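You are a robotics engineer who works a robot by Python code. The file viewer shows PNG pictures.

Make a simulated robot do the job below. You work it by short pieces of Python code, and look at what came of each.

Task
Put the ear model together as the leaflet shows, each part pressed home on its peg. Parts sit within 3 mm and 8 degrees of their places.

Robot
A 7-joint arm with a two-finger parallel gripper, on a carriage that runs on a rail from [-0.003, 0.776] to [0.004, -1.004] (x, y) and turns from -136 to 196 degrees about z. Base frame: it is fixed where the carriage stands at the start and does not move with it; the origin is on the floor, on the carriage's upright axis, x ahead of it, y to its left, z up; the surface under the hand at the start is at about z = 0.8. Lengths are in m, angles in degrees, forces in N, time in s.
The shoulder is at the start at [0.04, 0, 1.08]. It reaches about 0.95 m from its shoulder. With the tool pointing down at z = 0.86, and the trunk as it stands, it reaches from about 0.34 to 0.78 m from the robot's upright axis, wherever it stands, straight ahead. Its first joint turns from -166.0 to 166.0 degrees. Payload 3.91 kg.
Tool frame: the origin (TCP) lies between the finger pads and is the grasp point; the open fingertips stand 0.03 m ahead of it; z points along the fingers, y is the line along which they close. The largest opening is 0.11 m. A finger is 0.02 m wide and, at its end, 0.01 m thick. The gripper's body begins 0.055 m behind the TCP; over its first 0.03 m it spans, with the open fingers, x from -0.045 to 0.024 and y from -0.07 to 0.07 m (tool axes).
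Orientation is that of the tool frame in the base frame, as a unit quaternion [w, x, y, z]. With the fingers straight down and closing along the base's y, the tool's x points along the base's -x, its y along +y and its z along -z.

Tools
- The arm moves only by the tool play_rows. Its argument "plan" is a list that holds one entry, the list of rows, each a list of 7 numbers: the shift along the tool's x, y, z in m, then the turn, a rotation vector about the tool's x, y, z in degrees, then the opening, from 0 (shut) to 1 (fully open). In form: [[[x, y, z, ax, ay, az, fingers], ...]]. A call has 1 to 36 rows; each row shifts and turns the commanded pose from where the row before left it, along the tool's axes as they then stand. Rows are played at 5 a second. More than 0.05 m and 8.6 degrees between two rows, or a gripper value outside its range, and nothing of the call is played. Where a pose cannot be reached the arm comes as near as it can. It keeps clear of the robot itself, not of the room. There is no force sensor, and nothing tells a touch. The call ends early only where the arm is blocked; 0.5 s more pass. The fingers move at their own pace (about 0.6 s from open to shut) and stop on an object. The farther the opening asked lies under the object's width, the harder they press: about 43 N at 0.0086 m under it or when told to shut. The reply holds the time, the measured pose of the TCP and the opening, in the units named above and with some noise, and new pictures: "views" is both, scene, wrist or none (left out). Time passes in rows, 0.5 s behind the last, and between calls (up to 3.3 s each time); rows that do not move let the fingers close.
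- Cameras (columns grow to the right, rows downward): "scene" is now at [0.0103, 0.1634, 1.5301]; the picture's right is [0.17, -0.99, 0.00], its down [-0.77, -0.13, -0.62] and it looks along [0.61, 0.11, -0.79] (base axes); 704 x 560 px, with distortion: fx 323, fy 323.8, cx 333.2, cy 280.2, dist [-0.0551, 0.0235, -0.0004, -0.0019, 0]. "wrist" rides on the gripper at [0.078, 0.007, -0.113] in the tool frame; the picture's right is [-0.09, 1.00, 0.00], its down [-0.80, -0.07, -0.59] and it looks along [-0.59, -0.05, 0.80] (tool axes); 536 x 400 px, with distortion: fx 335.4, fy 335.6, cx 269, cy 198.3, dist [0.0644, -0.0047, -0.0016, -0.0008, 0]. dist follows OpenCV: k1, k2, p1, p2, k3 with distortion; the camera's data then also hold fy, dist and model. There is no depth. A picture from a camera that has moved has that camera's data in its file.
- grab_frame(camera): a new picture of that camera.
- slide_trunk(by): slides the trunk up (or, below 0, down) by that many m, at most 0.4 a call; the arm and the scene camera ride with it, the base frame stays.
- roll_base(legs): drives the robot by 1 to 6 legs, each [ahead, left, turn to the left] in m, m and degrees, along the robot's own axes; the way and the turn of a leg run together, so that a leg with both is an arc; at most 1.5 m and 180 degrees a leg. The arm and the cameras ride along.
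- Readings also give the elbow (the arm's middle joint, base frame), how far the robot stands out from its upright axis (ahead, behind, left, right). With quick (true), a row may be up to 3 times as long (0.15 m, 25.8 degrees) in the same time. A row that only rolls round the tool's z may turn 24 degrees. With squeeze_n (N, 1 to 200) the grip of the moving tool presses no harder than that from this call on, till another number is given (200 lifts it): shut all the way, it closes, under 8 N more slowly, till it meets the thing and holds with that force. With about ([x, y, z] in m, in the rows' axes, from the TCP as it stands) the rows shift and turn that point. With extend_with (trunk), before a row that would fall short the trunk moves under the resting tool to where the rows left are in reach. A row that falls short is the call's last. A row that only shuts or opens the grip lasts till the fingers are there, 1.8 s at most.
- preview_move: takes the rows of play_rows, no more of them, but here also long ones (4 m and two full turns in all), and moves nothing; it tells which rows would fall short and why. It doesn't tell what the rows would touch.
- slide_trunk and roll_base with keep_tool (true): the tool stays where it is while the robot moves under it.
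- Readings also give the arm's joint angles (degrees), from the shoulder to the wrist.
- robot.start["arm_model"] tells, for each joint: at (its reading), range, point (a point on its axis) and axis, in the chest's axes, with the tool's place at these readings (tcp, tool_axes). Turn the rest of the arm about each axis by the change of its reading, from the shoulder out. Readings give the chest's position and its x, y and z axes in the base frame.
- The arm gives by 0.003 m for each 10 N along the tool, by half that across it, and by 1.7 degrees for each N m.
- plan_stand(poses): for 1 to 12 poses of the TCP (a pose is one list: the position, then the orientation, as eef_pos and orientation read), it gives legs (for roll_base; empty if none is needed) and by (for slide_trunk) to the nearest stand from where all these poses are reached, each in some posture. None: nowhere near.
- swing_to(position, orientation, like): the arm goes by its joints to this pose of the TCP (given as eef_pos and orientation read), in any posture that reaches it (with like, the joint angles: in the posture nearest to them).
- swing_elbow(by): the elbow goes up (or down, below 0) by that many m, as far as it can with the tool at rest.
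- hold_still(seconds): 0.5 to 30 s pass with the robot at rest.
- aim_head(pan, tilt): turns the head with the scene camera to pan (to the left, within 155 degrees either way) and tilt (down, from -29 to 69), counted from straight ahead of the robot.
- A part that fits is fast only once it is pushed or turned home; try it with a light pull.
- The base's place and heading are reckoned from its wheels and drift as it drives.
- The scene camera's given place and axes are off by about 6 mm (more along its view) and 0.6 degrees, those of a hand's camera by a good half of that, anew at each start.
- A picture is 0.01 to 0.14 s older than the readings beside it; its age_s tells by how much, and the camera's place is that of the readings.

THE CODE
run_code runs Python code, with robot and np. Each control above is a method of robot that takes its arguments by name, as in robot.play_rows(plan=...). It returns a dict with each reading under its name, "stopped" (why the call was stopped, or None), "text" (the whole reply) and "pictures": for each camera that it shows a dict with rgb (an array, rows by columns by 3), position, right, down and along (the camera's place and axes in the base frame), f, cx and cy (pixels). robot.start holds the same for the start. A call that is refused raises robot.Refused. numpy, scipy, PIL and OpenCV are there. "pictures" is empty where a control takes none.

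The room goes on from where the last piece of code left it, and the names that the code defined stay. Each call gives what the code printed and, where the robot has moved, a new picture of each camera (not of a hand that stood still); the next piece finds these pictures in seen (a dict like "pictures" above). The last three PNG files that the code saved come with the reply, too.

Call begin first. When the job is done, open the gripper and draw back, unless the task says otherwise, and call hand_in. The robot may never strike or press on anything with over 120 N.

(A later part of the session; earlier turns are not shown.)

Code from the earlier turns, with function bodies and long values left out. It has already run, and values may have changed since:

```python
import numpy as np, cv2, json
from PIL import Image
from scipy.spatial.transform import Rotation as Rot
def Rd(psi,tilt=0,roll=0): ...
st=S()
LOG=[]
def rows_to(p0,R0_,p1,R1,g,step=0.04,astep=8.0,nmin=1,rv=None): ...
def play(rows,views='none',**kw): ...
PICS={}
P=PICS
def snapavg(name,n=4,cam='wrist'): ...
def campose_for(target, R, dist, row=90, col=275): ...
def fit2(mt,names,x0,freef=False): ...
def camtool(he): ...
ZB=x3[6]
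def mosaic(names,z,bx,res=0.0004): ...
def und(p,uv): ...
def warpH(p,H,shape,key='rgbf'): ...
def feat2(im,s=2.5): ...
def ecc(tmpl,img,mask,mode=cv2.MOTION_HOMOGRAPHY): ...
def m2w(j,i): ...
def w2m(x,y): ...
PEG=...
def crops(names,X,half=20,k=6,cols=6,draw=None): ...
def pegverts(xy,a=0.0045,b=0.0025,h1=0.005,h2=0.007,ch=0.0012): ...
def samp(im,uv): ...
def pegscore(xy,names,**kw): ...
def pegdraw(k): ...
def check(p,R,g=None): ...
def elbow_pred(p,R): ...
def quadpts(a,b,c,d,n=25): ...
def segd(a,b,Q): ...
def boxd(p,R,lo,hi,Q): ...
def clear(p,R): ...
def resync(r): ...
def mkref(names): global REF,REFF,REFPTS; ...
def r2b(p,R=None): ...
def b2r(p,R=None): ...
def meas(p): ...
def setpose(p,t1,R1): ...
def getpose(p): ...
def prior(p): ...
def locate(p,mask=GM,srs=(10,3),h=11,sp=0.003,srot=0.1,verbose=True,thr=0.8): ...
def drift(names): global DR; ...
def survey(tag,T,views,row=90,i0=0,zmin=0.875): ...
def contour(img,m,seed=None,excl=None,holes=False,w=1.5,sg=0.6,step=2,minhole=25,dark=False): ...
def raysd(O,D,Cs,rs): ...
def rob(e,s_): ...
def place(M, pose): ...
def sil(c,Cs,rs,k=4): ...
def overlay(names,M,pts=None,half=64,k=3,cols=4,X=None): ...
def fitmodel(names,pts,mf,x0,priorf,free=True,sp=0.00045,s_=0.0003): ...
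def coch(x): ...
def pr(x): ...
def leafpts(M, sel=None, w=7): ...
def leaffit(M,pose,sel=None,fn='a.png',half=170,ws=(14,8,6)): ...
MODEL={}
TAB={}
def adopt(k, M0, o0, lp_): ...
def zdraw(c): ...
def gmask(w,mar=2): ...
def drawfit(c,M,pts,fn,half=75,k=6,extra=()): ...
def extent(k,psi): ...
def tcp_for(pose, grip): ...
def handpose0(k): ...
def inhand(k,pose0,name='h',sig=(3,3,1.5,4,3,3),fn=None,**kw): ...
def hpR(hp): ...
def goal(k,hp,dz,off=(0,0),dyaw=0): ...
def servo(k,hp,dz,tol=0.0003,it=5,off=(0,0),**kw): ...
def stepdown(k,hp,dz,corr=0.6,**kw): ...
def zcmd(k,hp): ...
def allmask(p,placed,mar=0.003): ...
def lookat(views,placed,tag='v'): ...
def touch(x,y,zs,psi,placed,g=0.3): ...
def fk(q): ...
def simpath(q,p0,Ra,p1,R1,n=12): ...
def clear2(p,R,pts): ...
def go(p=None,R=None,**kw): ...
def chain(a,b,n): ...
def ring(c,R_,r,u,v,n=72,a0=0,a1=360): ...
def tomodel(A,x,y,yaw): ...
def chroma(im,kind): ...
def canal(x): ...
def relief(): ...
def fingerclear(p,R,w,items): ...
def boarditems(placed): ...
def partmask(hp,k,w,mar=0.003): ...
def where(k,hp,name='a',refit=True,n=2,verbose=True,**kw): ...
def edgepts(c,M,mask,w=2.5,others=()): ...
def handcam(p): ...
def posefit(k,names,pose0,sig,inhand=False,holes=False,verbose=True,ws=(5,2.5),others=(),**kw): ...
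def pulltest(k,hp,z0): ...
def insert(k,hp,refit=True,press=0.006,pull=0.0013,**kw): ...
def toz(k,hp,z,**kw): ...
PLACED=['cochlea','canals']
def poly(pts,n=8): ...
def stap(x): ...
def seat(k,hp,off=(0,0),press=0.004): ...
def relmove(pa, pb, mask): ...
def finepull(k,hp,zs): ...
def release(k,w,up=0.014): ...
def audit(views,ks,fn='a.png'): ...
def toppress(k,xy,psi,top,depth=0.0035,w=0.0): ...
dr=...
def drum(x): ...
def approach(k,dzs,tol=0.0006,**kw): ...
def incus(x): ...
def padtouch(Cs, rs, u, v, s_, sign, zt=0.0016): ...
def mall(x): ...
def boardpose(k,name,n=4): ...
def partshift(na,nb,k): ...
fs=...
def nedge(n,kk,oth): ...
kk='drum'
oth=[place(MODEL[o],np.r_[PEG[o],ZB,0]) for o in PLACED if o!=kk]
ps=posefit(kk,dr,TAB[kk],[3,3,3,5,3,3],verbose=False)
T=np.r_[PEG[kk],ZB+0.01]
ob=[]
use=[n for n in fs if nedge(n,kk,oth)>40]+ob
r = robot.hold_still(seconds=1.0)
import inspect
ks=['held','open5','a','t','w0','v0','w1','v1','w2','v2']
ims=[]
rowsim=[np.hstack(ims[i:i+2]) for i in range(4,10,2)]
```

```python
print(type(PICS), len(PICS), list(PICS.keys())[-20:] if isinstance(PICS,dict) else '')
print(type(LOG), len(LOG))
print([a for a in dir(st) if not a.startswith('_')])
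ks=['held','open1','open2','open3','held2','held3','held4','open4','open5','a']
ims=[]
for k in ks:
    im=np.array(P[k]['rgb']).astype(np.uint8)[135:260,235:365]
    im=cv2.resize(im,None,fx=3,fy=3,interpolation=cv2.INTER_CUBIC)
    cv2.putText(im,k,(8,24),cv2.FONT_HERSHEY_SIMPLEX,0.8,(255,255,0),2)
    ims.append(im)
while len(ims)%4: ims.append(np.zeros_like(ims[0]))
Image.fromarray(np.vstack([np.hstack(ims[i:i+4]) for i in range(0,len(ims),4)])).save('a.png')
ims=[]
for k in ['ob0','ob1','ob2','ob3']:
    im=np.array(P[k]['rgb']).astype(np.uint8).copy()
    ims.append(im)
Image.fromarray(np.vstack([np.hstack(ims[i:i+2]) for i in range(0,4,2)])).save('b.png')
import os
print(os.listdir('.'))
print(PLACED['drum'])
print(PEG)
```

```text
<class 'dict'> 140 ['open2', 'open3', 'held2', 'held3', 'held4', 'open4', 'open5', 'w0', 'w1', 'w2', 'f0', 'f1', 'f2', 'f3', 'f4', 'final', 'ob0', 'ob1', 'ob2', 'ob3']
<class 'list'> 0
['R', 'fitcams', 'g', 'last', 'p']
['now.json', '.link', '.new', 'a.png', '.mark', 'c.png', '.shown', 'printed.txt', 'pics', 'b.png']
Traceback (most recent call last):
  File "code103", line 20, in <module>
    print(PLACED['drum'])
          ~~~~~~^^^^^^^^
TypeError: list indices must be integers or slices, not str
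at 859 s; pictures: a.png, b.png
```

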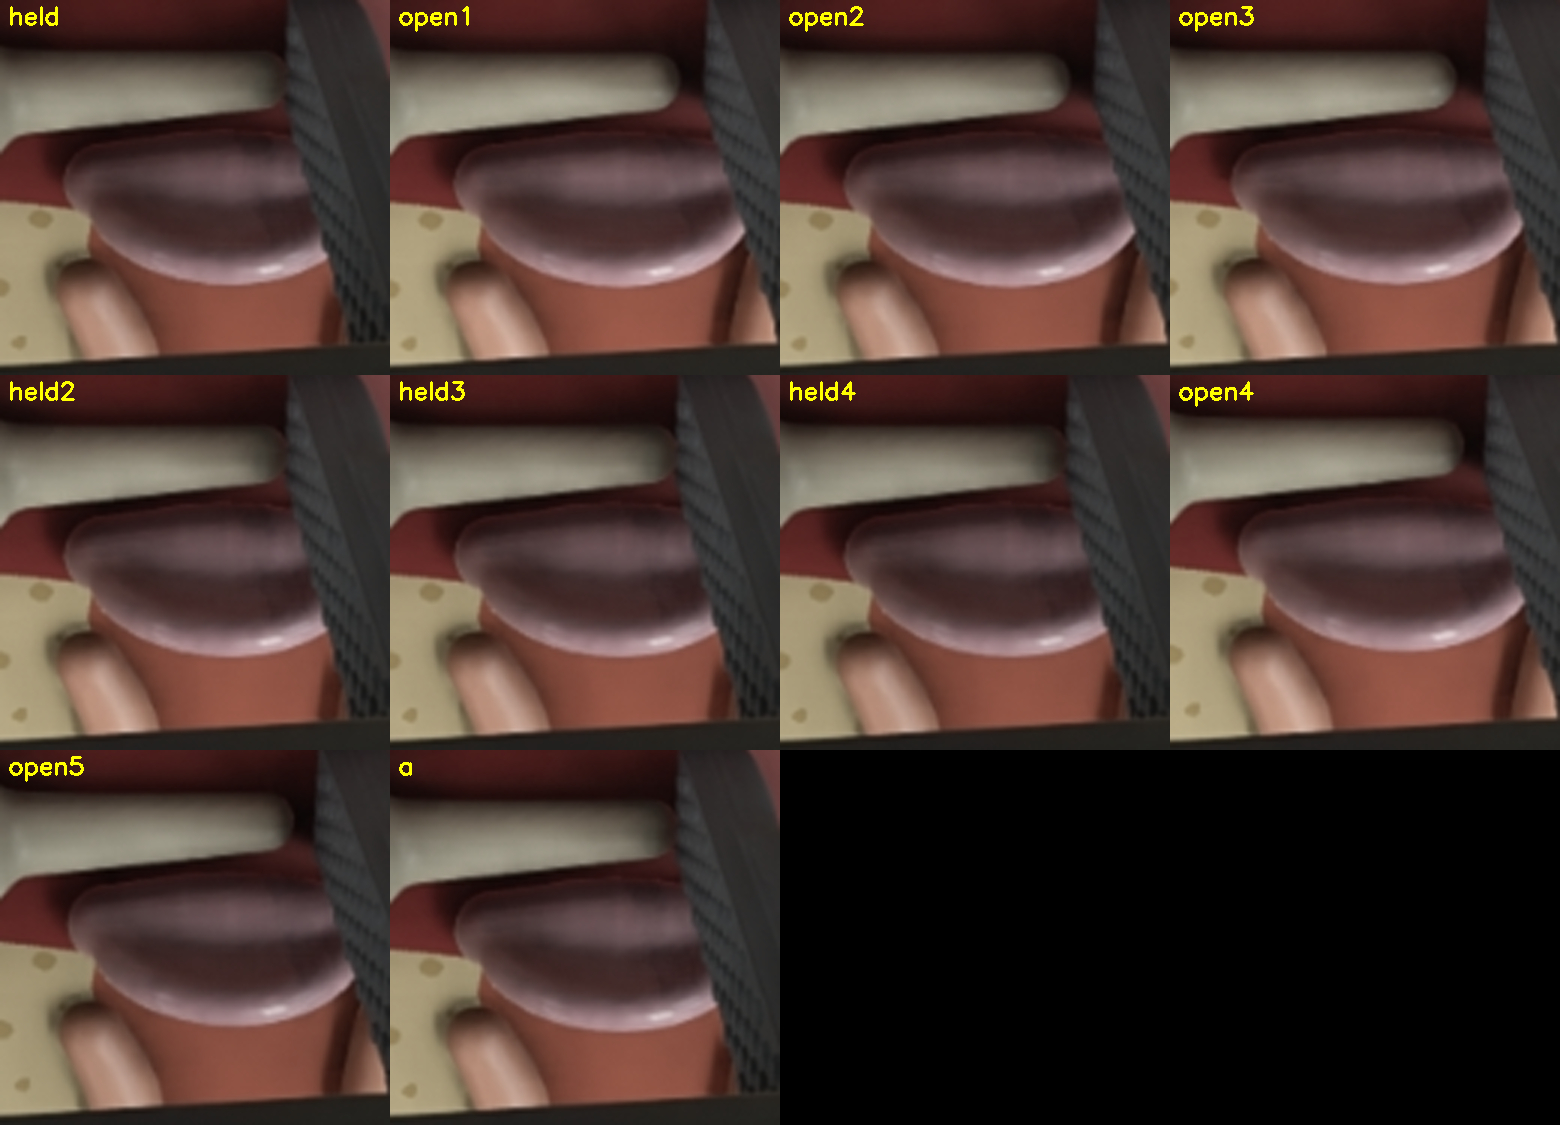

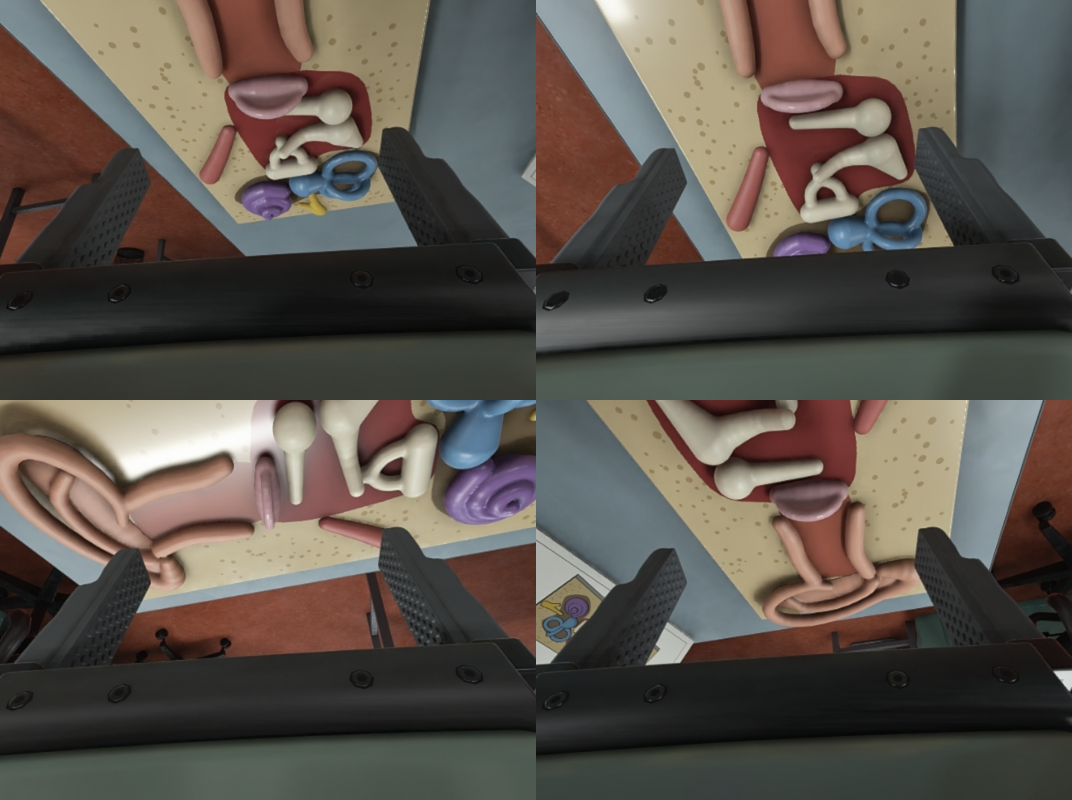

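```python
import os
fl=sorted(os.listdir('pics'))
print(len(fl), fl[:6], fl[-12:])
print(PEG)
# pictures in which the drum was already seated but anvil/hammer not yet
for k in ['in0','in1','in2','in3','in4','in5','in7','in8','in9','in13','e0','e1','e2','e3','h','g']:
    c=P[k]
    print(k, np.round(c['tcp'],3), round(c['w'],3))
ims=[]
for k in ['in4','in5','in7','in8','in9','h']:
    im=np.array(P[k]['rgb']).astype(np.uint8).copy()
    cv2.putText(im,k,(8,24),cv2.FONT_HERSHEY_SIMPLEX,0.8,(255,255,0),2)
    ims.append(im)
Image.fromarray(np.vstack([np.hstack(ims[i:i+3]) for i in range(0,6,3)])).save('a.png')
```

```text
2944 ['000_scene.json', '000_scene.png', '000_wrist.json', '000_wrist.png', '001_scene.json', '001_scene.png'] ['992_wrist.json', '992_wrist.png', '993_wrist.json', '993_wrist.png', '994_wrist.json', '994_wrist.png', '997_wrist.json', '997_wrist.png', '998_wrist.json', '998_wrist.png', '999_wrist.json', '999_wrist.png']
{'malleus': array([0.6177, 0.052 ]), 'incus': array([0.6155, 0.0773]), 'drum': array([0.6572, 0.0266]), 'stapes': array([0.6606, 0.1189]), 'canals': array([0.6526, 0.1447]), 'cochlea': array([0.6943, 0.1697])}
in0 [0.535 0.131 0.899] 0.11
in1 [0.484 0.121 0.893] 0.11
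in2 [0.55  0.121 0.887] 0.11
in3 [0.509 0.122 0.899] 0.11
in4 [0.535 0.096 0.891] 0.11
in5 [0.513 0.14  0.894] 0.11
in7 [0.523 0.129 0.896] 0.11
in8 [0.542 0.114 0.896] 0.11
in9 [0.517 0.1   0.895] 0.11
in13 [0.53  0.144 0.89 ] 0.11
e0 [0.656 0.062 0.894] 0.016
e1 [0.682 0.037 0.885] 0.016
e2 [0.691 0.026 0.884] 0.016
e3 [0.656 0.055 0.883] 0.016
h [0.56  0.292 0.904] 0.065
g [0.611 0.33  0.882] 0.036
at 859 s; pictures: a.png
```

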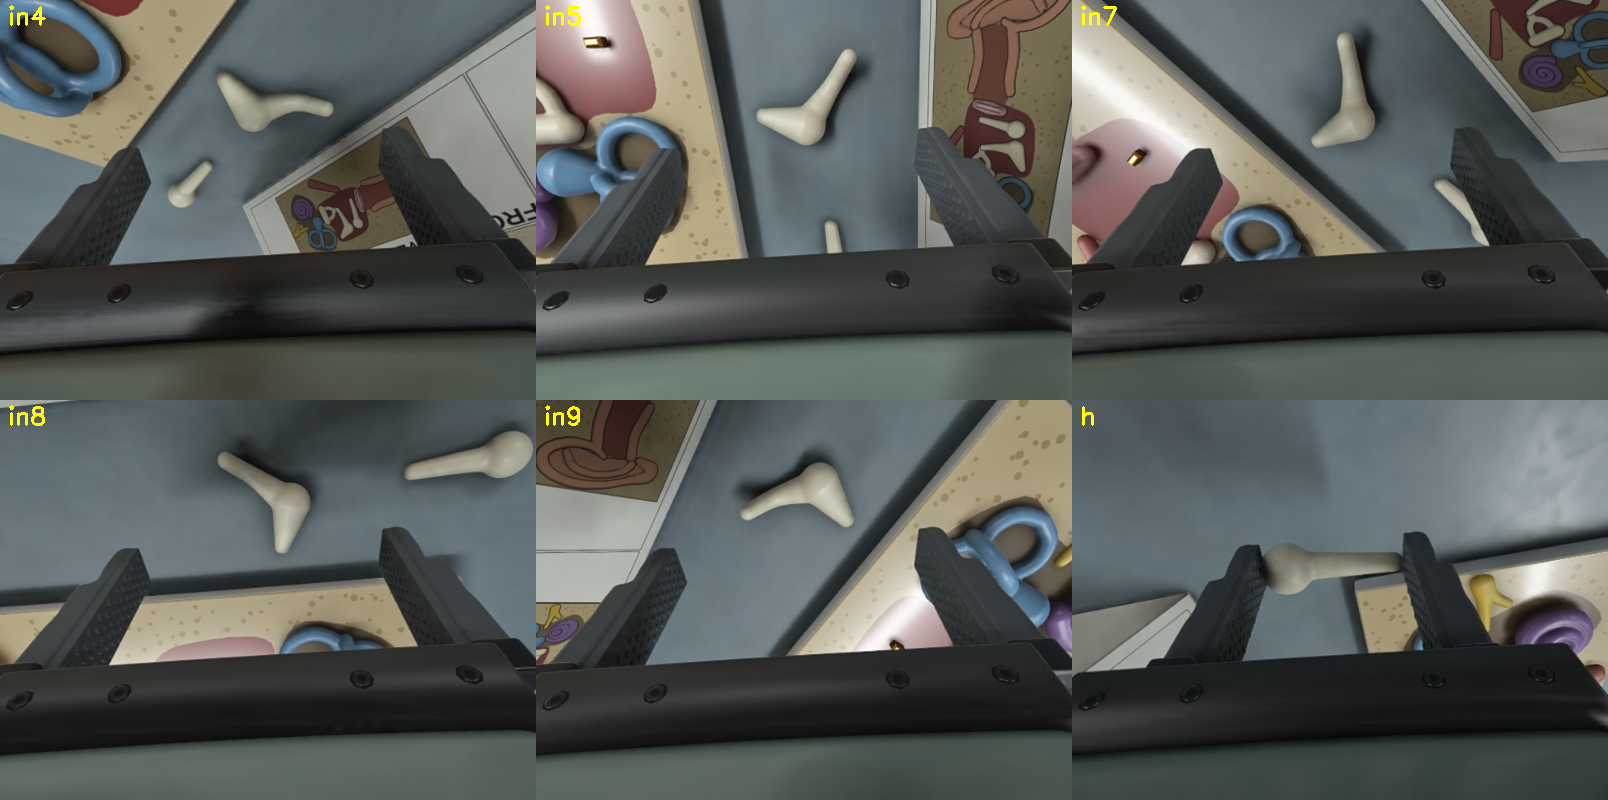

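```python
import re
W_={}
for fn in os.listdir('pics'):
    m_=re.match(r'(\d+)_wrist\.json',fn)
    if m_:
        W_[int(m_.group(1))]=json.load(open('pics/'+fn))
idx=sorted(W_)
print(len(idx), idx[-1], W_[idx[-1]])
prev=None
out=[]
for i_ in idx:
    c=W_[i_]
    p_=np.array(c['position']); a_=np.array(c['along'])
    if prev is None or np.linalg.norm(p_-prev[0])>0.012 or np.linalg.norm(a_-prev[1])>0.05:
        out.append((i_,np.round(p_,3).tolist(),np.round(a_,2).tolist()))
        prev=(p_,a_)
# locate dr13 and in0
def find(k):
    return min(idx,key=lambda i_:np.linalg.norm(np.array(W_[i_]['position'])-P[k]['position'])+np.linalg.norm(np.array(W_[i_]['along'])-P[k]['along']))
i0_,i1_=find('dr13'),find('in0')
print(i0_,i1_,find('ma0'),find('held'))
for o_ in out:
    if i0_<=o_[0]<=find('held')+5: print(o_)
```

```text
1391 2119 {'position': [0.4697, 0.2089, 1.1729], 'right': [0.091, 0.9959, -0.0046], 'down': [0.8018, -0.0705, 0.5934], 'along': [0.5906, -0.0577, -0.8048], 'f': 335.4, 'cx': 269.0, 'cy': 198.3, 'fy': 335.6, 'dist': [0.0644, -0.0047, -0.0016, -0.0008, 0], 'model': 'radial', 'age_s': 0.036}
1381 1581 1755 1926
(1381, [0.759, 0.351, 0.997], [-0.59, 0.06, -0.8])
(1389, [0.694, 0.278, 0.983], [-0.06, 0.59, -0.81])
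(1392, [0.694, 0.276, 0.97], [-0.06, 0.59, -0.8])
(1397, [0.693, 0.278, 0.947], [-0.06, 0.59, -0.8])
(1409, [0.674, 0.277, 1.016], [-0.06, 0.59, -0.81])
(1418, [0.546, 0.123, 1.032], [0.57, -0.18, -0.8])
(1421, [0.565, 0.105, 1.033], [0.48, -0.34, -0.81])
(1424, [0.561, 0.034, 1.032], [0.59, 0.05, -0.8])
(1427, [0.579, 0.053, 1.032], [0.57, -0.17, -0.8])
(1431, [0.625, 0.134, 1.006], [0.23, -0.55, -0.8])
(1435, [0.629, 0.095, 0.998], [0.4, -0.44, -0.8])
(1439, [0.614, 0.049, 0.996], [0.57, -0.18, -0.8])
(1443, [0.58, 0.08, 0.997], [0.57, -0.18, -0.8])
(1449, [0.581, 0.049, 0.977], [0.57, -0.18, -0.8])
(1573, [0.582, 0.05, 0.964], [0.57, -0.18, -0.8])
(1576, [0.581, 0.05, 0.994], [0.57, -0.18, -0.8])
(1581, [0.613, 0.124, 1.012], [-0.59, 0.05, -0.81])
(1587, [0.532, 0.115, 1.022], [-0.38, 0.05, -0.92])
(1592, [0.674, 0.115, 0.946], [-0.91, 0.05, -0.4])
(1597, [0.559, 0.062, 1.011], [-0.38, 0.46, -0.8])
(1602, [0.614, 0.007, 0.96], [-0.58, 0.66, -0.48])
(1607, [0.506, 0.094, 1.022], [0.06, 0.38, -0.92])
(1613, [0.482, 0.089, 1.02], [0.32, 0.3, -0.9])
(1618, [0.507, 0.12, 1.028], [0.28, -0.05, -0.96])
(1623, [0.484, 0.149, 1.019], [0.25, -0.37, -0.89])
(1631, [0.619, 0.223, 0.959], [-0.66, -0.59, -0.48])
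(1640, [0.59, 0.141, 0.984], [-0.59, -0.08, -0.8])
(1643, [0.59, 0.141, 0.966], [-0.59, -0.09, -0.8])
(1654, [0.59, 0.143, 0.943], [-0.59, -0.09, -0.8])
(1667, [0.611, 0.142, 1.016], [-0.59, -0.09, -0.8])
(1672, [0.538, 0.142, 1.027], [0.45, -0.38, -0.8])
(1677, [0.554, 0.133, 0.987], [0.45, -0.39, -0.8])
(1686, [0.552, 0.134, 0.975], [0.46, -0.39, -0.8])
(1725, [0.553, 0.133, 0.963], [0.46, -0.39, -0.8])
(1749, [0.551, 0.133, 0.984], [0.46, -0.39, -0.8])
(1755, [0.497, 0.236, 1.029], [0.28, -0.05, -0.96])
(1760, [0.476, 0.213, 1.022], [0.3, 0.28, -0.91])
(1765, [0.497, 0.21, 1.021], [0.05, 0.38, -0.92])
(1770, [0.559, 0.125, 0.983], [-0.35, 0.7, -0.62])
(1775, [0.551, 0.179, 1.011], [-0.38, 0.45, -0.8])
(1780, [0.523, 0.231, 1.022], [-0.38, 0.05, -0.92])
(1785, [0.573, 0.23, 1.005], [-0.59, 0.06, -0.81])
(1790, [0.665, 0.229, 0.946], [-0.91, 0.06, -0.4])
(1795, [0.625, 0.126, 0.944], [-0.67, 0.63, -0.4])
(1802, [0.485, 0.264, 1.019], [0.16, -0.38, -0.91])
(1808, [0.582, 0.346, 0.972], [-0.52, -0.65, -0.55])
(1813, [0.542, 0.274, 1.015], [-0.4, -0.34, -0.85])
(1821, [0.576, 0.236, 0.981], [-0.59, -0.02, -0.8])
(1824, [0.576, 0.237, 0.966], [-0.59, -0.02, -0.8])
(1832, [0.576, 0.237, 0.945], [-0.59, -0.02, -0.8])
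(1855, [0.575, 0.37, 1.017], [-0.12, -0.58, -0.8])
(1860, [0.652, 0.129, 0.994], [-0.11, -0.58, -0.81])
(1872, [0.654, 0.128, 0.974], [-0.11, -0.58, -0.8])
at 859 s; pictures: none, as the robot has not moved
```

```python
sel=[i_ for i_ in idx if 1560<=i_<=1580]
for i_ in sel: print(i_, W_[i_]['position'], W_[i_]['along'], W_[i_]['right'])
ims=[]
for i_ in sel[-12:]:
    im=np.array(Image.open('pics/%03d_wrist.png'%i_).convert('RGB'))
    cv2.putText(im,str(i_),(8,24),cv2.FONT_HERSHEY_SIMPLEX,0.8,(255,255,0),2)
    ims.append(im[:280])
while len(ims)%3: ims.append(np.zeros_like(ims[0]))
Image.fromarray(np.vstack([np.hstack(ims[i:i+3]) for i in range(0,len(ims),3)])).save('a.png')
```

```text
1560 [0.5808, 0.0494, 0.9658] [0.5678, -0.1769, -0.804] [0.3006, 0.9538, 0.0025]
1561 [0.5808, 0.0494, 0.9658] [0.5678, -0.1769, -0.804] [0.3006, 0.9538, 0.0025]
1563 [0.5808, 0.0494, 0.9658] [0.5677, -0.177, -0.804] [0.3007, 0.9537, 0.0024]
1564 [0.5808, 0.0494, 0.9658] [0.5677, -0.177, -0.804] [0.3007, 0.9537, 0.0024]
1566 [0.5807, 0.0494, 0.9658] [0.5683, -0.1771, -0.8036] [0.3008, 0.9537, 0.0026]
1567 [0.5807, 0.0494, 0.9658] [0.5683, -0.1771, -0.8036] [0.3008, 0.9537, 0.0026]
1569 [0.5807, 0.0493, 0.9658] [0.568, -0.1764, -0.8039] [0.3011, 0.9536, 0.0035]
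1570 [0.5807, 0.0493, 0.9658] [0.568, -0.1764, -0.8039] [0.3011, 0.9536, 0.0035]
1571 [0.5807, 0.0493, 0.9658] [0.568, -0.1764, -0.8039] [0.3011, 0.9536, 0.0035]
1573 [0.5815, 0.0499, 0.9635] [0.5673, -0.1752, -0.8047] [0.3004, 0.9538, 0.004]
1574 [0.5815, 0.0499, 0.9635] [0.5673, -0.1752, -0.8047] [0.3004, 0.9538, 0.004]
1576 [0.5812, 0.0497, 0.9937] [0.5695, -0.177, -0.8027] [0.301, 0.9536, 0.0033]
1577 [0.5812, 0.0497, 0.9937] [0.5695, -0.177, -0.8027] [0.301, 0.9536, 0.0033]
at 859 s; pictures: a.png
```

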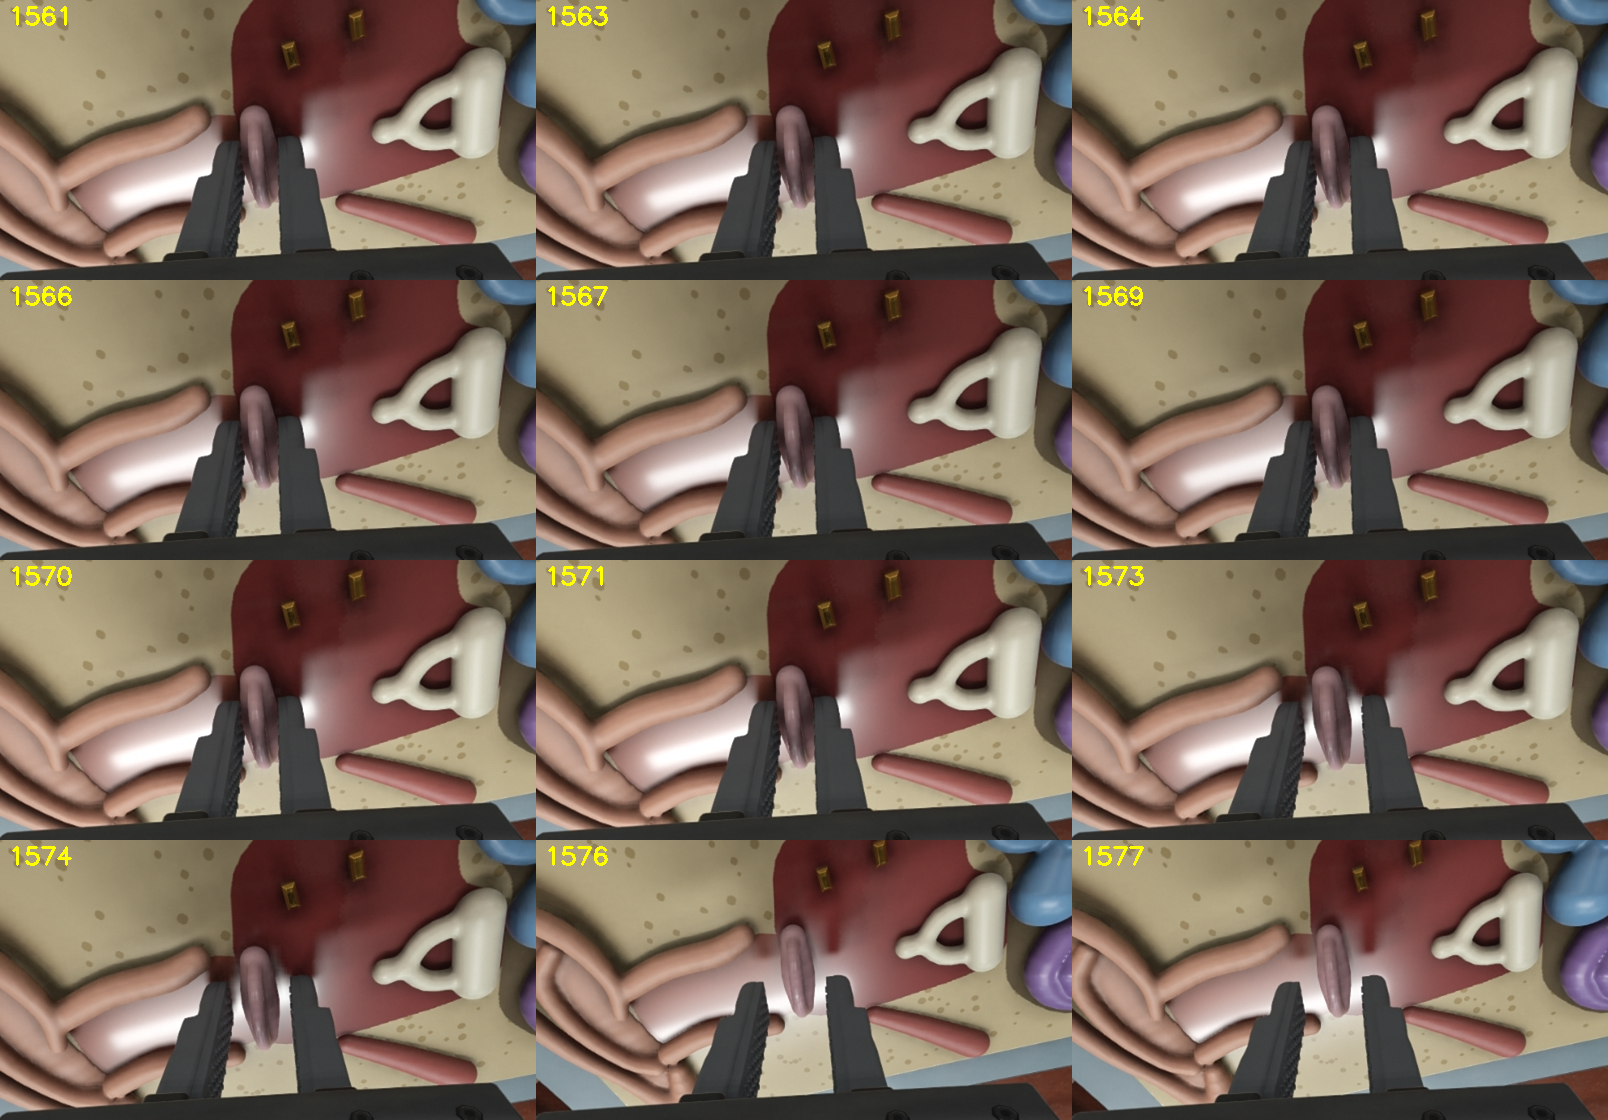

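```python
c=W_[1576]
Rc=np.array([c['right'],c['down'],c['along']]).T
c0=P['w0']; Rc0=np.array([c0['right'],c0['down'],c0['along']]).T
Rtc=c0['Rt'].T@Rc0; ptc=c0['Rt'].T@(c0['position']-c0['tcp'])
Rt_=Rc@Rtc.T; U,_,Vt=np.linalg.svd(Rt_); Rt_=U@Vt
tcp_=np.array(c['position'])-Rt_@ptc
print(ptc,tcp_,Rt_.round(3),ZB)
for ps_ in range(-30,31,1):
    d_=Rot.from_matrix(Rd(ps_).T@Rt_).magnitude()
    if d_<0.02: print(ps_,np.degrees(d_))
for k in MODEL:
    M=MODEL[k]
    try:
        M=np.asarray(M); print(k,M.shape,(M[:,2]+M[:,3]).max())
    except Exception as e: print(k,type(M))
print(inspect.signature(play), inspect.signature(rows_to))
```

```text
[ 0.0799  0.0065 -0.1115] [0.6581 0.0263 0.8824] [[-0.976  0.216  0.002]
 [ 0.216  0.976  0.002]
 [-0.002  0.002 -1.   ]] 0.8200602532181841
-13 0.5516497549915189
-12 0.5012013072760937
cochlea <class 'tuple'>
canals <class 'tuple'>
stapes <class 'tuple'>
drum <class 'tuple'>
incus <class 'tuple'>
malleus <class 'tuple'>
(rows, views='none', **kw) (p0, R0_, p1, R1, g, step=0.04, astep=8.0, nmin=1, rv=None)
at 859 s; pictures: none, as the robot has not moved
```

```python
for k in MODEL:
    M=MODEL[k]
    print(k,[getattr(a,'shape',a) for a in M])
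    try:
        print('   top',(M[0][:,2]+M[1]).max(), 'min z',(M[0][:,2]-M[1]).min())
    except Exception as e: print(e)
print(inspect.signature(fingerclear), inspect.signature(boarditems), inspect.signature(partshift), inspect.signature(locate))
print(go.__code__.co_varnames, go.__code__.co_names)
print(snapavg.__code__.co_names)
```

```text
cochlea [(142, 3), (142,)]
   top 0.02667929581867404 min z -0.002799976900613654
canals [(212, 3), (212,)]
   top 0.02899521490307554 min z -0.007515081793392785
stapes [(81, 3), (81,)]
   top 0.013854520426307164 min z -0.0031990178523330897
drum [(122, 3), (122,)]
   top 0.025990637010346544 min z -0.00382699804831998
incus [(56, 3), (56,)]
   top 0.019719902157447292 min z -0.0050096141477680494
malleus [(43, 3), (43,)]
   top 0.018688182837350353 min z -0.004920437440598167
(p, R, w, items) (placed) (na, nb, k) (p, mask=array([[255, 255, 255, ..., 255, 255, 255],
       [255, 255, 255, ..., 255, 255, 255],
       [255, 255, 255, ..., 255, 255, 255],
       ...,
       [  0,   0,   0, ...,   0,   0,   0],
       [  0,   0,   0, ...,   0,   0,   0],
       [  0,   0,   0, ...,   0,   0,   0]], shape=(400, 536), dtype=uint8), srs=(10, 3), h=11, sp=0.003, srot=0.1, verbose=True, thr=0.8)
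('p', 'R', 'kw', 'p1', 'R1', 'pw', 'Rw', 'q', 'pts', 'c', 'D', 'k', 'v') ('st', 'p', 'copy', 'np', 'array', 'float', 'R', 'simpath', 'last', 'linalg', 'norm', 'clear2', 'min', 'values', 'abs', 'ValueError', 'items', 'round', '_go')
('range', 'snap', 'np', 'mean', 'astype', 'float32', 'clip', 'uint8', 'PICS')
at 859 s; pictures: none, as the robot has not moved
```

```python
r=go([0.658,0.03,0.97],Rd(-12.5))
r=go([0.6581,0.0263,0.93],Rd(-12.5),g=0.024/0.11)
r=go([0.6581,0.0263,0.895],Rd(-12.5))
print(r['eef_pos'])
e_=np.array(r['eef_pos'])-np.array([0.6581,0.0263,0.895])
r=go(np.array([0.6581,0.0263,0.8824])-e_*np.array([1,1,0]),Rd(-12.5))
robot.hold_still(seconds=0.6)
snapavg('cmp')
print(P['cmp']['position'],P['cmp']['along'],P['cmp']['right'], W_[1576]['position'])
old=(np.array(Image.open('pics/1576_wrist.png').convert('RGB')).astype(np.float32)+np.array(Image.open('pics/1577_wrist.png').convert('RGB')).astype(np.float32))/2
new=P['cmp']['rgbf'].astype(np.float32)
Image.fromarray(np.hstack([cv2.resize(x[40:230,170:350].astype(np.uint8),None,fx=4,fy=4,interpolation=cv2.INTER_CUBIC) for x in (old,new)])).save('a.png')
```

```text
t 860.2 pos [0.6571 0.0302 0.971 ] err mm [-0.9  0.2  1. ] rot err [ 0.    0.   -0.13] w 0.1097 j [-8.8, 47.2, -26.9, 76.0, 22.1, 61.9, -9.0] stopped None
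t 861.0 pos [0.6556 0.0282 0.9304] err mm [-2.5  1.9  0.4] rot err [ 0.01  0.11 -0.13] w 0.0938 j [-7.8, 50.1, -25.6, 77.3, 23.0, 57.8, -10.0] stopped None
t 862.4 pos [0.6559 0.0252 0.8956] err mm [-2.2 -1.1  0.6] rot err [-0.09  0.24 -0.24] w 0.0658 j [-7.1, 52.9, -24.4, 77.9, 23.8, 54.4, -10.5] stopped None
[0.6559, 0.0252, 0.8956]
t 863.8 pos [0.6591 0.0285 0.8835] err mm [-1.2  1.1  1.1] rot err [ 0.02  0.23 -0.24] w 0.0379 j [-6.9, 54.4, -23.9, 77.1, 24.1, 53.7, -10.3] stopped None
[0.5854 0.0524 0.9962] [ 0.5633 -0.1813 -0.8061] [0.3072 0.9517 0.0007] [0.5812, 0.0497, 0.9937]
at 865 s; pictures: scene, wrist, a.png
```

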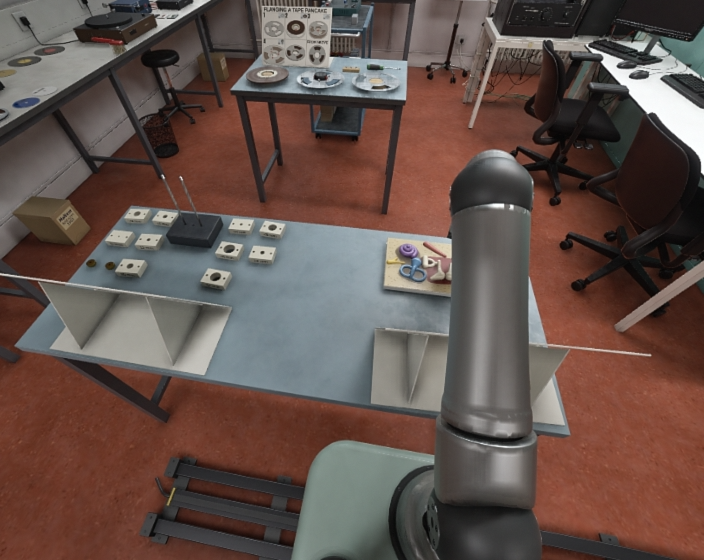

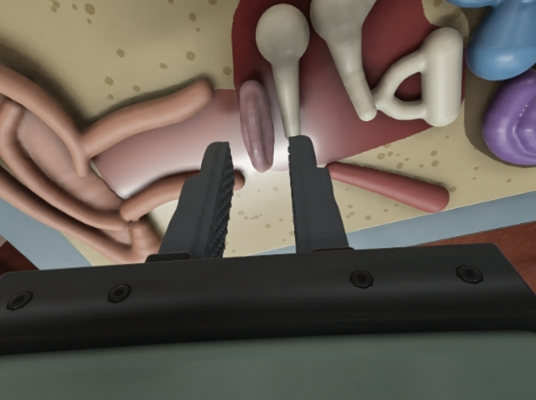

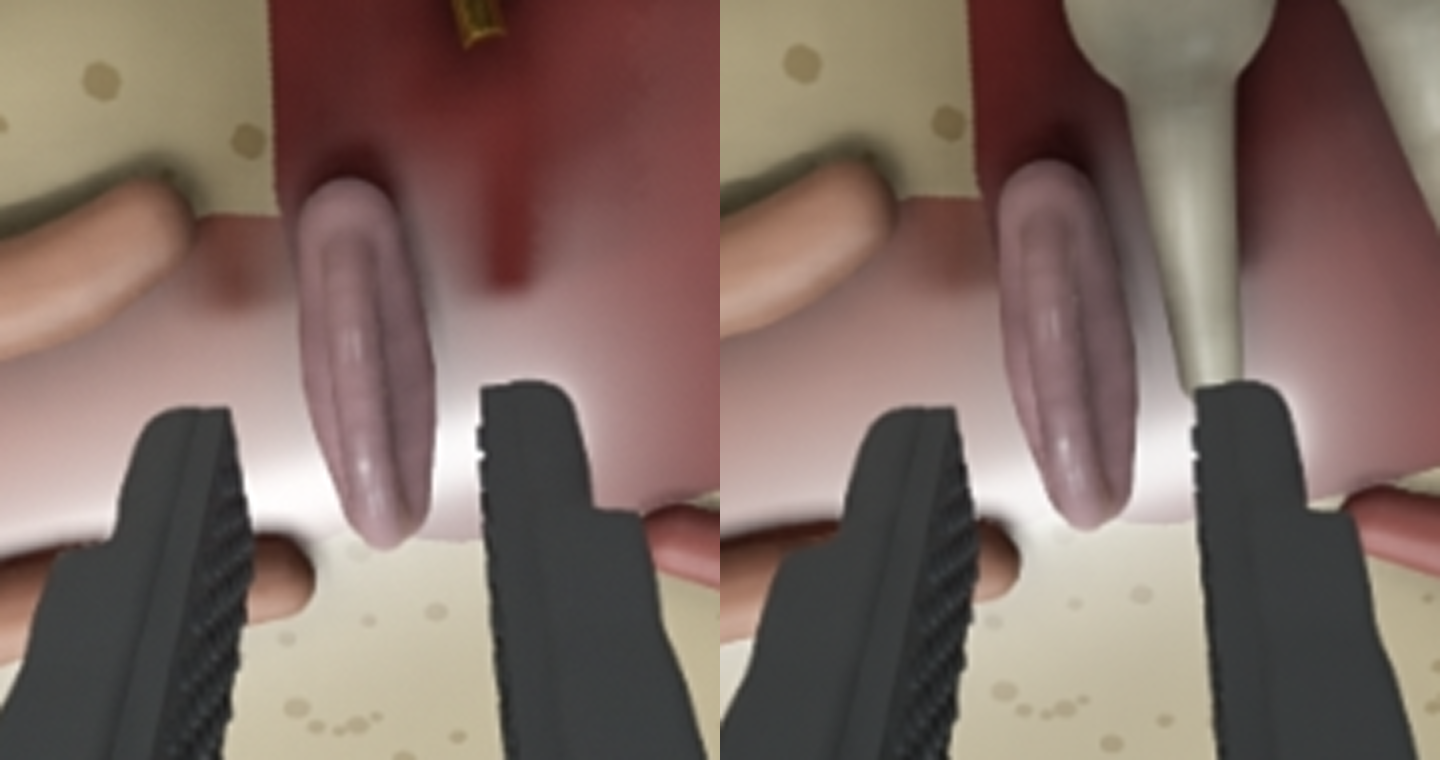

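```python
raw=robot.grab_frame(camera='wrist')['pictures']['wrist']
d_=np.array(W_[1576]['position'])-raw['position']
print('raw diff',d_*1000)
r=go(st.p+np.array([d_[0],d_[1],max(d_[2],-0.001)]),Rd(-12.3))
robot.hold_still(seconds=0.6)
snapavg('cmp')
raw=robot.grab_frame(camera='wrist')['pictures']['wrist']
print((np.array(W_[1576]['position'])-raw['position'])*1000, raw['right'], W_[1576]['right'])
new=P['cmp']['rgbf'].astype(np.float32)
def hp_(x):
    g_=cv2.cvtColor(x,cv2.COLOR_RGB2GRAY); g_=np.log(g_+10)
    return cv2.GaussianBlur(g_,(0,0),0.7)-cv2.GaussianBlur(g_,(0,0),3)
A_,B_=hp_(old),hp_(new)
def shift(u,v,h=8):
    T_=A_[v-h:v+h+1,u-h:u+h+1]; S_=B_[v-h-8:v+h+9,u-h-8:u+h+9]
    R_=cv2.matchTemplate(S_,T_,cv2.TM_CCOEFF_NORMED); j_,i_=np.unravel_index(R_.argmax(),R_.shape)
    if not(0<i_<16 and 0<j_<16): return None
    f_=lambda a,b,c:(a-c)/(2*(a-2*b+c))
    return (round(i_-8+f_(R_[j_,i_-1],R_[j_,i_],R_[j_,i_+1]),2), round(j_-8+f_(R_[j_-1,i_],R_[j_,i_],R_[j_+1,i_]),2), round(float(R_.max()),2))
for nm,(u,v) in {'spot1':(195,60),'spot2':(231,75),'canalwall end':(212,92),'wall2 end':(244,184),'spots low':(252,219),'spot r':(279,193),'tube end':(338,170),'drum far':(256,90),'drum far2':(256,100),'drum top':(264,158),'drum near':(267,170),'stapes':(440,50),'stapes2':(447,115)}.items():
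    print(nm,shift(u,v))
Image.fromarray(np.hstack([cv2.resize(x[40:230,170:350].astype(np.uint8),None,fx=4,fy=4,interpolation=cv2.INTER_CUBIC) for x in (old,new)])).save('a.png')
```

```text
raw diff [-4.2 -2.7 -2.5]
t 865.5 pos [0.6551 0.0253 0.8807] err mm [-1.   0.6 -0.7] rot err [ 0.02  0.23 -0.44] w 0.0238 j [-6.8, 54.0, -23.8, 78.1, 24.1, 53.0, -10.7] stopped None
[ 1.6  0.5 -0.6] [0.306  0.952  0.0015] [0.301, 0.9536, 0.0033]
spot1 (np.float64(2.64), np.float64(3.63), 0.95)
spot2 (np.float64(1.94), np.float64(3.12), 0.99)
canalwall end (np.float64(1.91), np.float64(2.82), 0.96)
wall2 end (np.float64(1.98), np.float64(1.74), 0.98)
spots low (np.float64(1.93), np.float64(1.16), 0.98)
spot r (np.float64(-0.75), np.float64(1.6), 0.77)
tube end (np.float64(1.2), np.float64(1.62), 0.9)
drum far (np.float64(1.34), np.float64(3.03), 0.98)
drum far2 (np.float64(0.99), np.float64(2.67), 0.94)
drum top (np.float64(1.81), np.float64(2.84), 0.97)
drum near (np.float64(1.64), np.float64(1.52), 0.96)
stapes None
stapes2 (np.float64(-0.12), np.float64(1.64), 0.97)
at 866 s; pictures: scene, wrist, a.png
```

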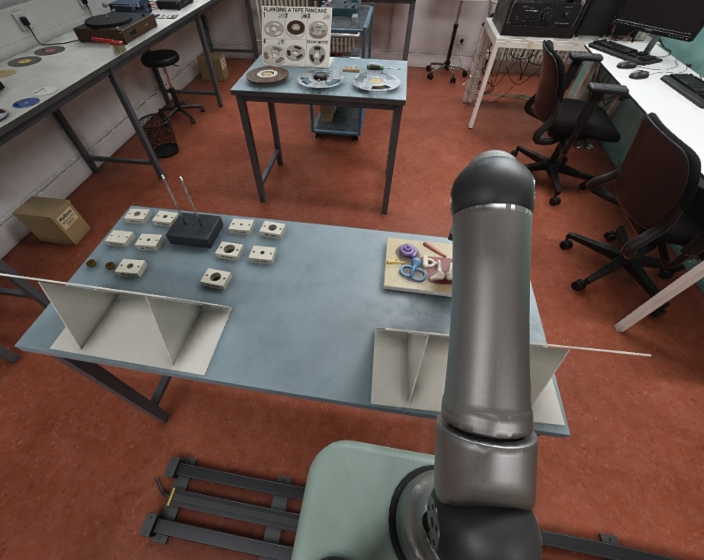

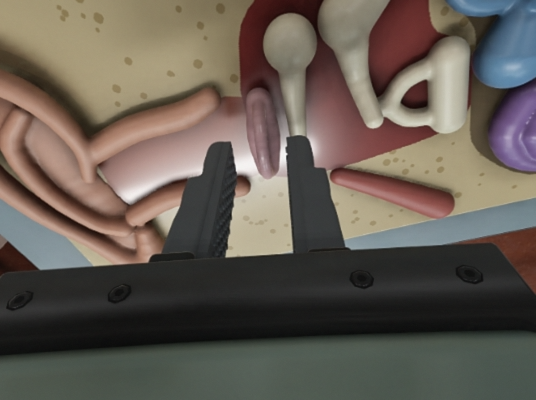

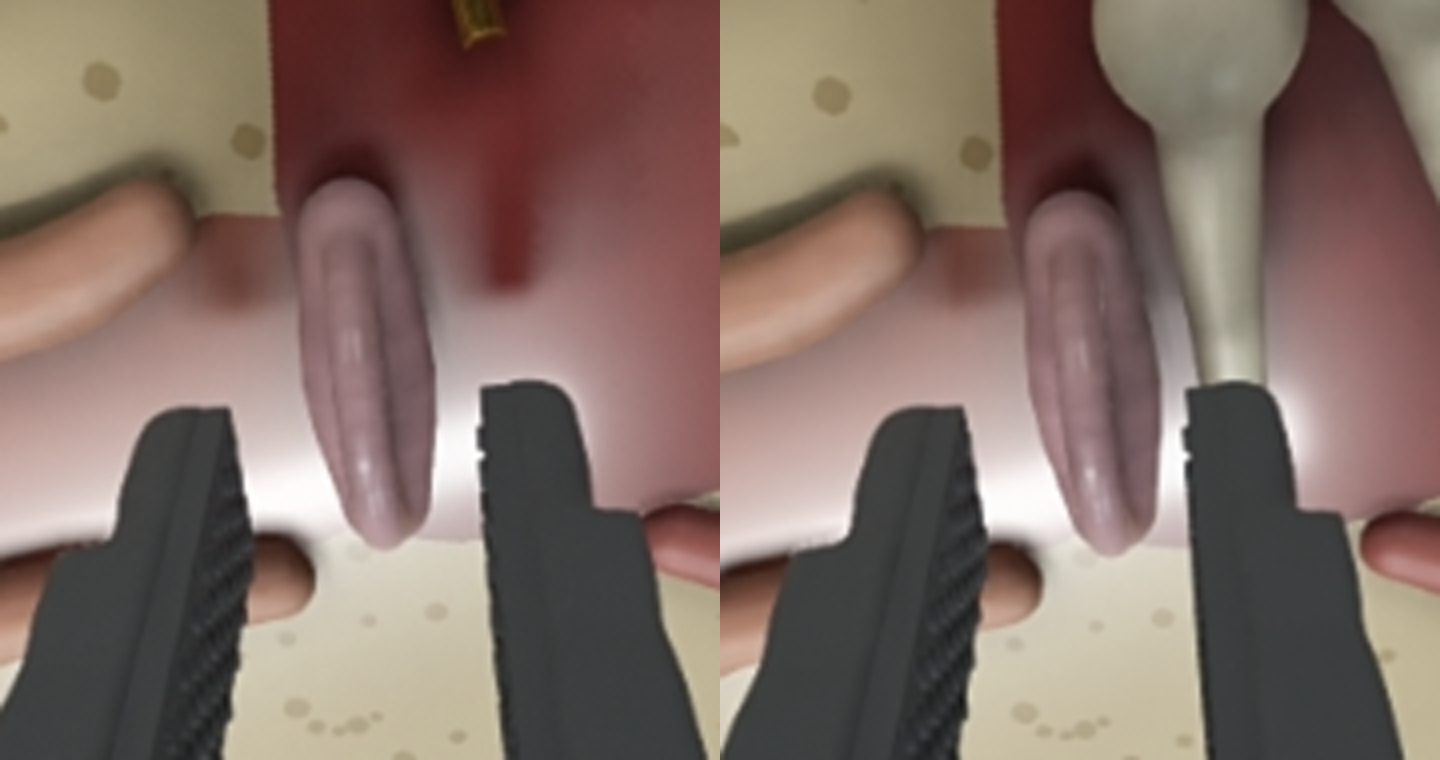

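```python
r=go(st.p+np.array([0,0,0.08]),Rd(-12.3))
robot.play_rows(plan=[[[0,0,0,0,0,0,1.0]]],squeeze_n=200)
st.g=1.0
r=go([0.60,0.09,1.03],Rd(0),g=1.0)
r=go([0.56,0.11,1.07],Rd(0),g=1.0)
r=robot.hold_still(seconds=2.0)
print(r['text'])
snapavg('end')
Image.fromarray(cv2.resize(P['end']['rgb'][:270],None,fx=2.5,fy=2.5,interpolation=cv2.INTER_CUBIC)).save('a.png')
```

```text
t 867.0 pos [0.656  0.0268 0.9598] err mm [-0.1  2.1 -1.6] rot err [-0.09  0.24 -0.44] w 0.0238 j [-8.6, 48.1, -27.2, 76.4, 22.8, 61.0, -9.8] stopped None
t 869.0 pos [0.5986 0.0905 1.0289] err mm [-1.4  0.5 -1.1] rot err [-0.23  0.11 -0.23] w 0.1099 j [-16.8, 33.9, -26.5, 89.2, 16.3, 60.9, -14.1] stopped None
t 870.0 pos [0.5599 0.113  1.0713] err mm [-0.1  3.   1.3] rot err [-0.23  0.11 -0.34] w 0.1099 j [-21.5, 25.7, -27.7, 95.1, 12.9, 62.6, -10.1] stopped None
t: 872.0
eef_pos: [0.5603, 0.113, 1.071]
orientation: [-0.002, 0.003, 1.0, -0.002]
gripper_width: 0.1099
joint angles: [-21.4, 25.7, -27.7, 95.0, 12.9, 62.7, -10.2]
elbow: [0.2292, 0.169, 1.4094]
trunk travel left (down, up): [-0.526, 0.064]
robot x, y, heading: [-0.0006, 0.1127, -0.7]
stands out: [0.609, 0.209, 0.873, 1.33]
chest position: [-0.0004, 0.114, 1.0814]
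chest axes: [[0.9999, -0.0109, 0.0], [0.0109, 0.9999, 0.0], [0.0, 0.0, 1.0]]
head pan, tilt: [9.8, 51.8]
at 872 s; pictures: scene, wrist, a.png
```

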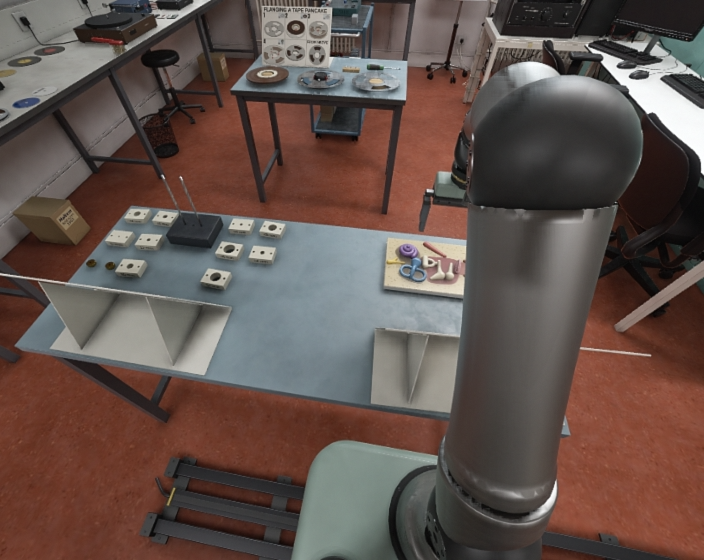

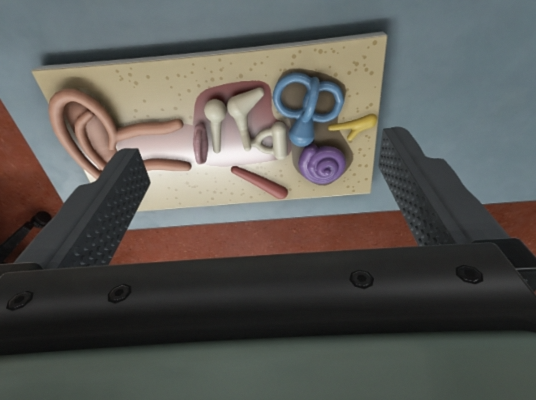

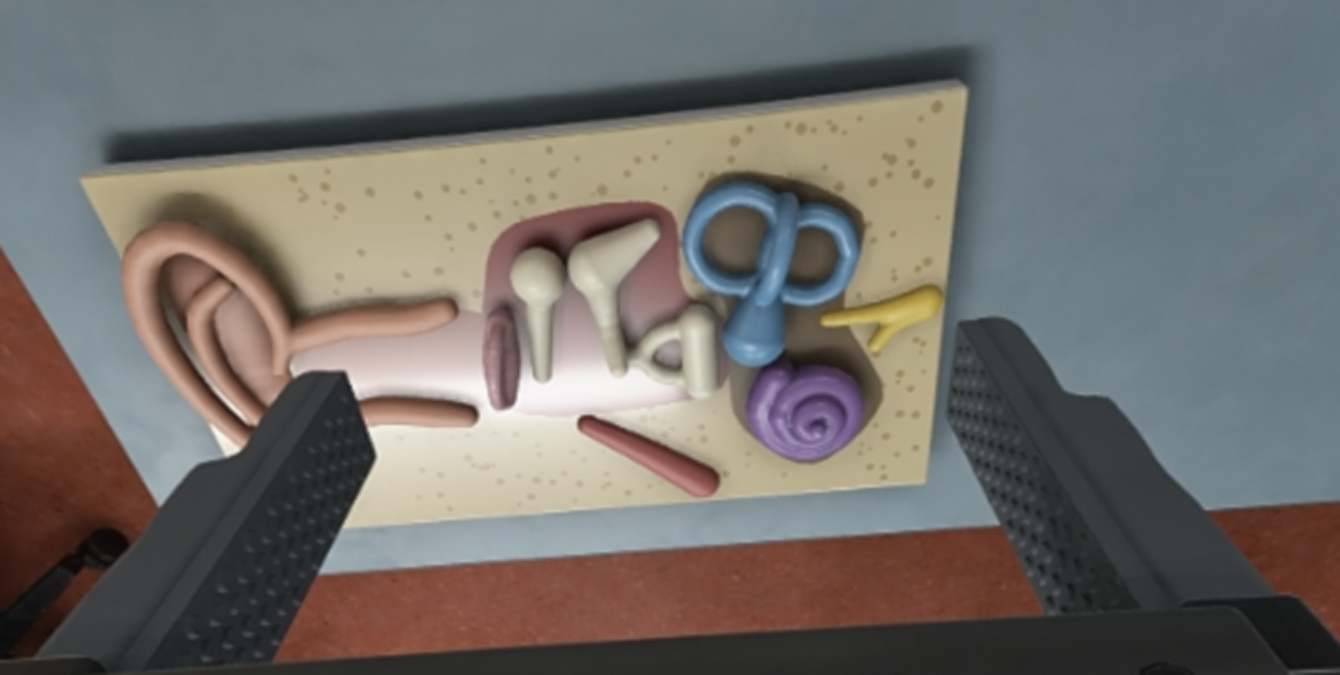

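Request:
hand_in()

```text
Handed in.
```

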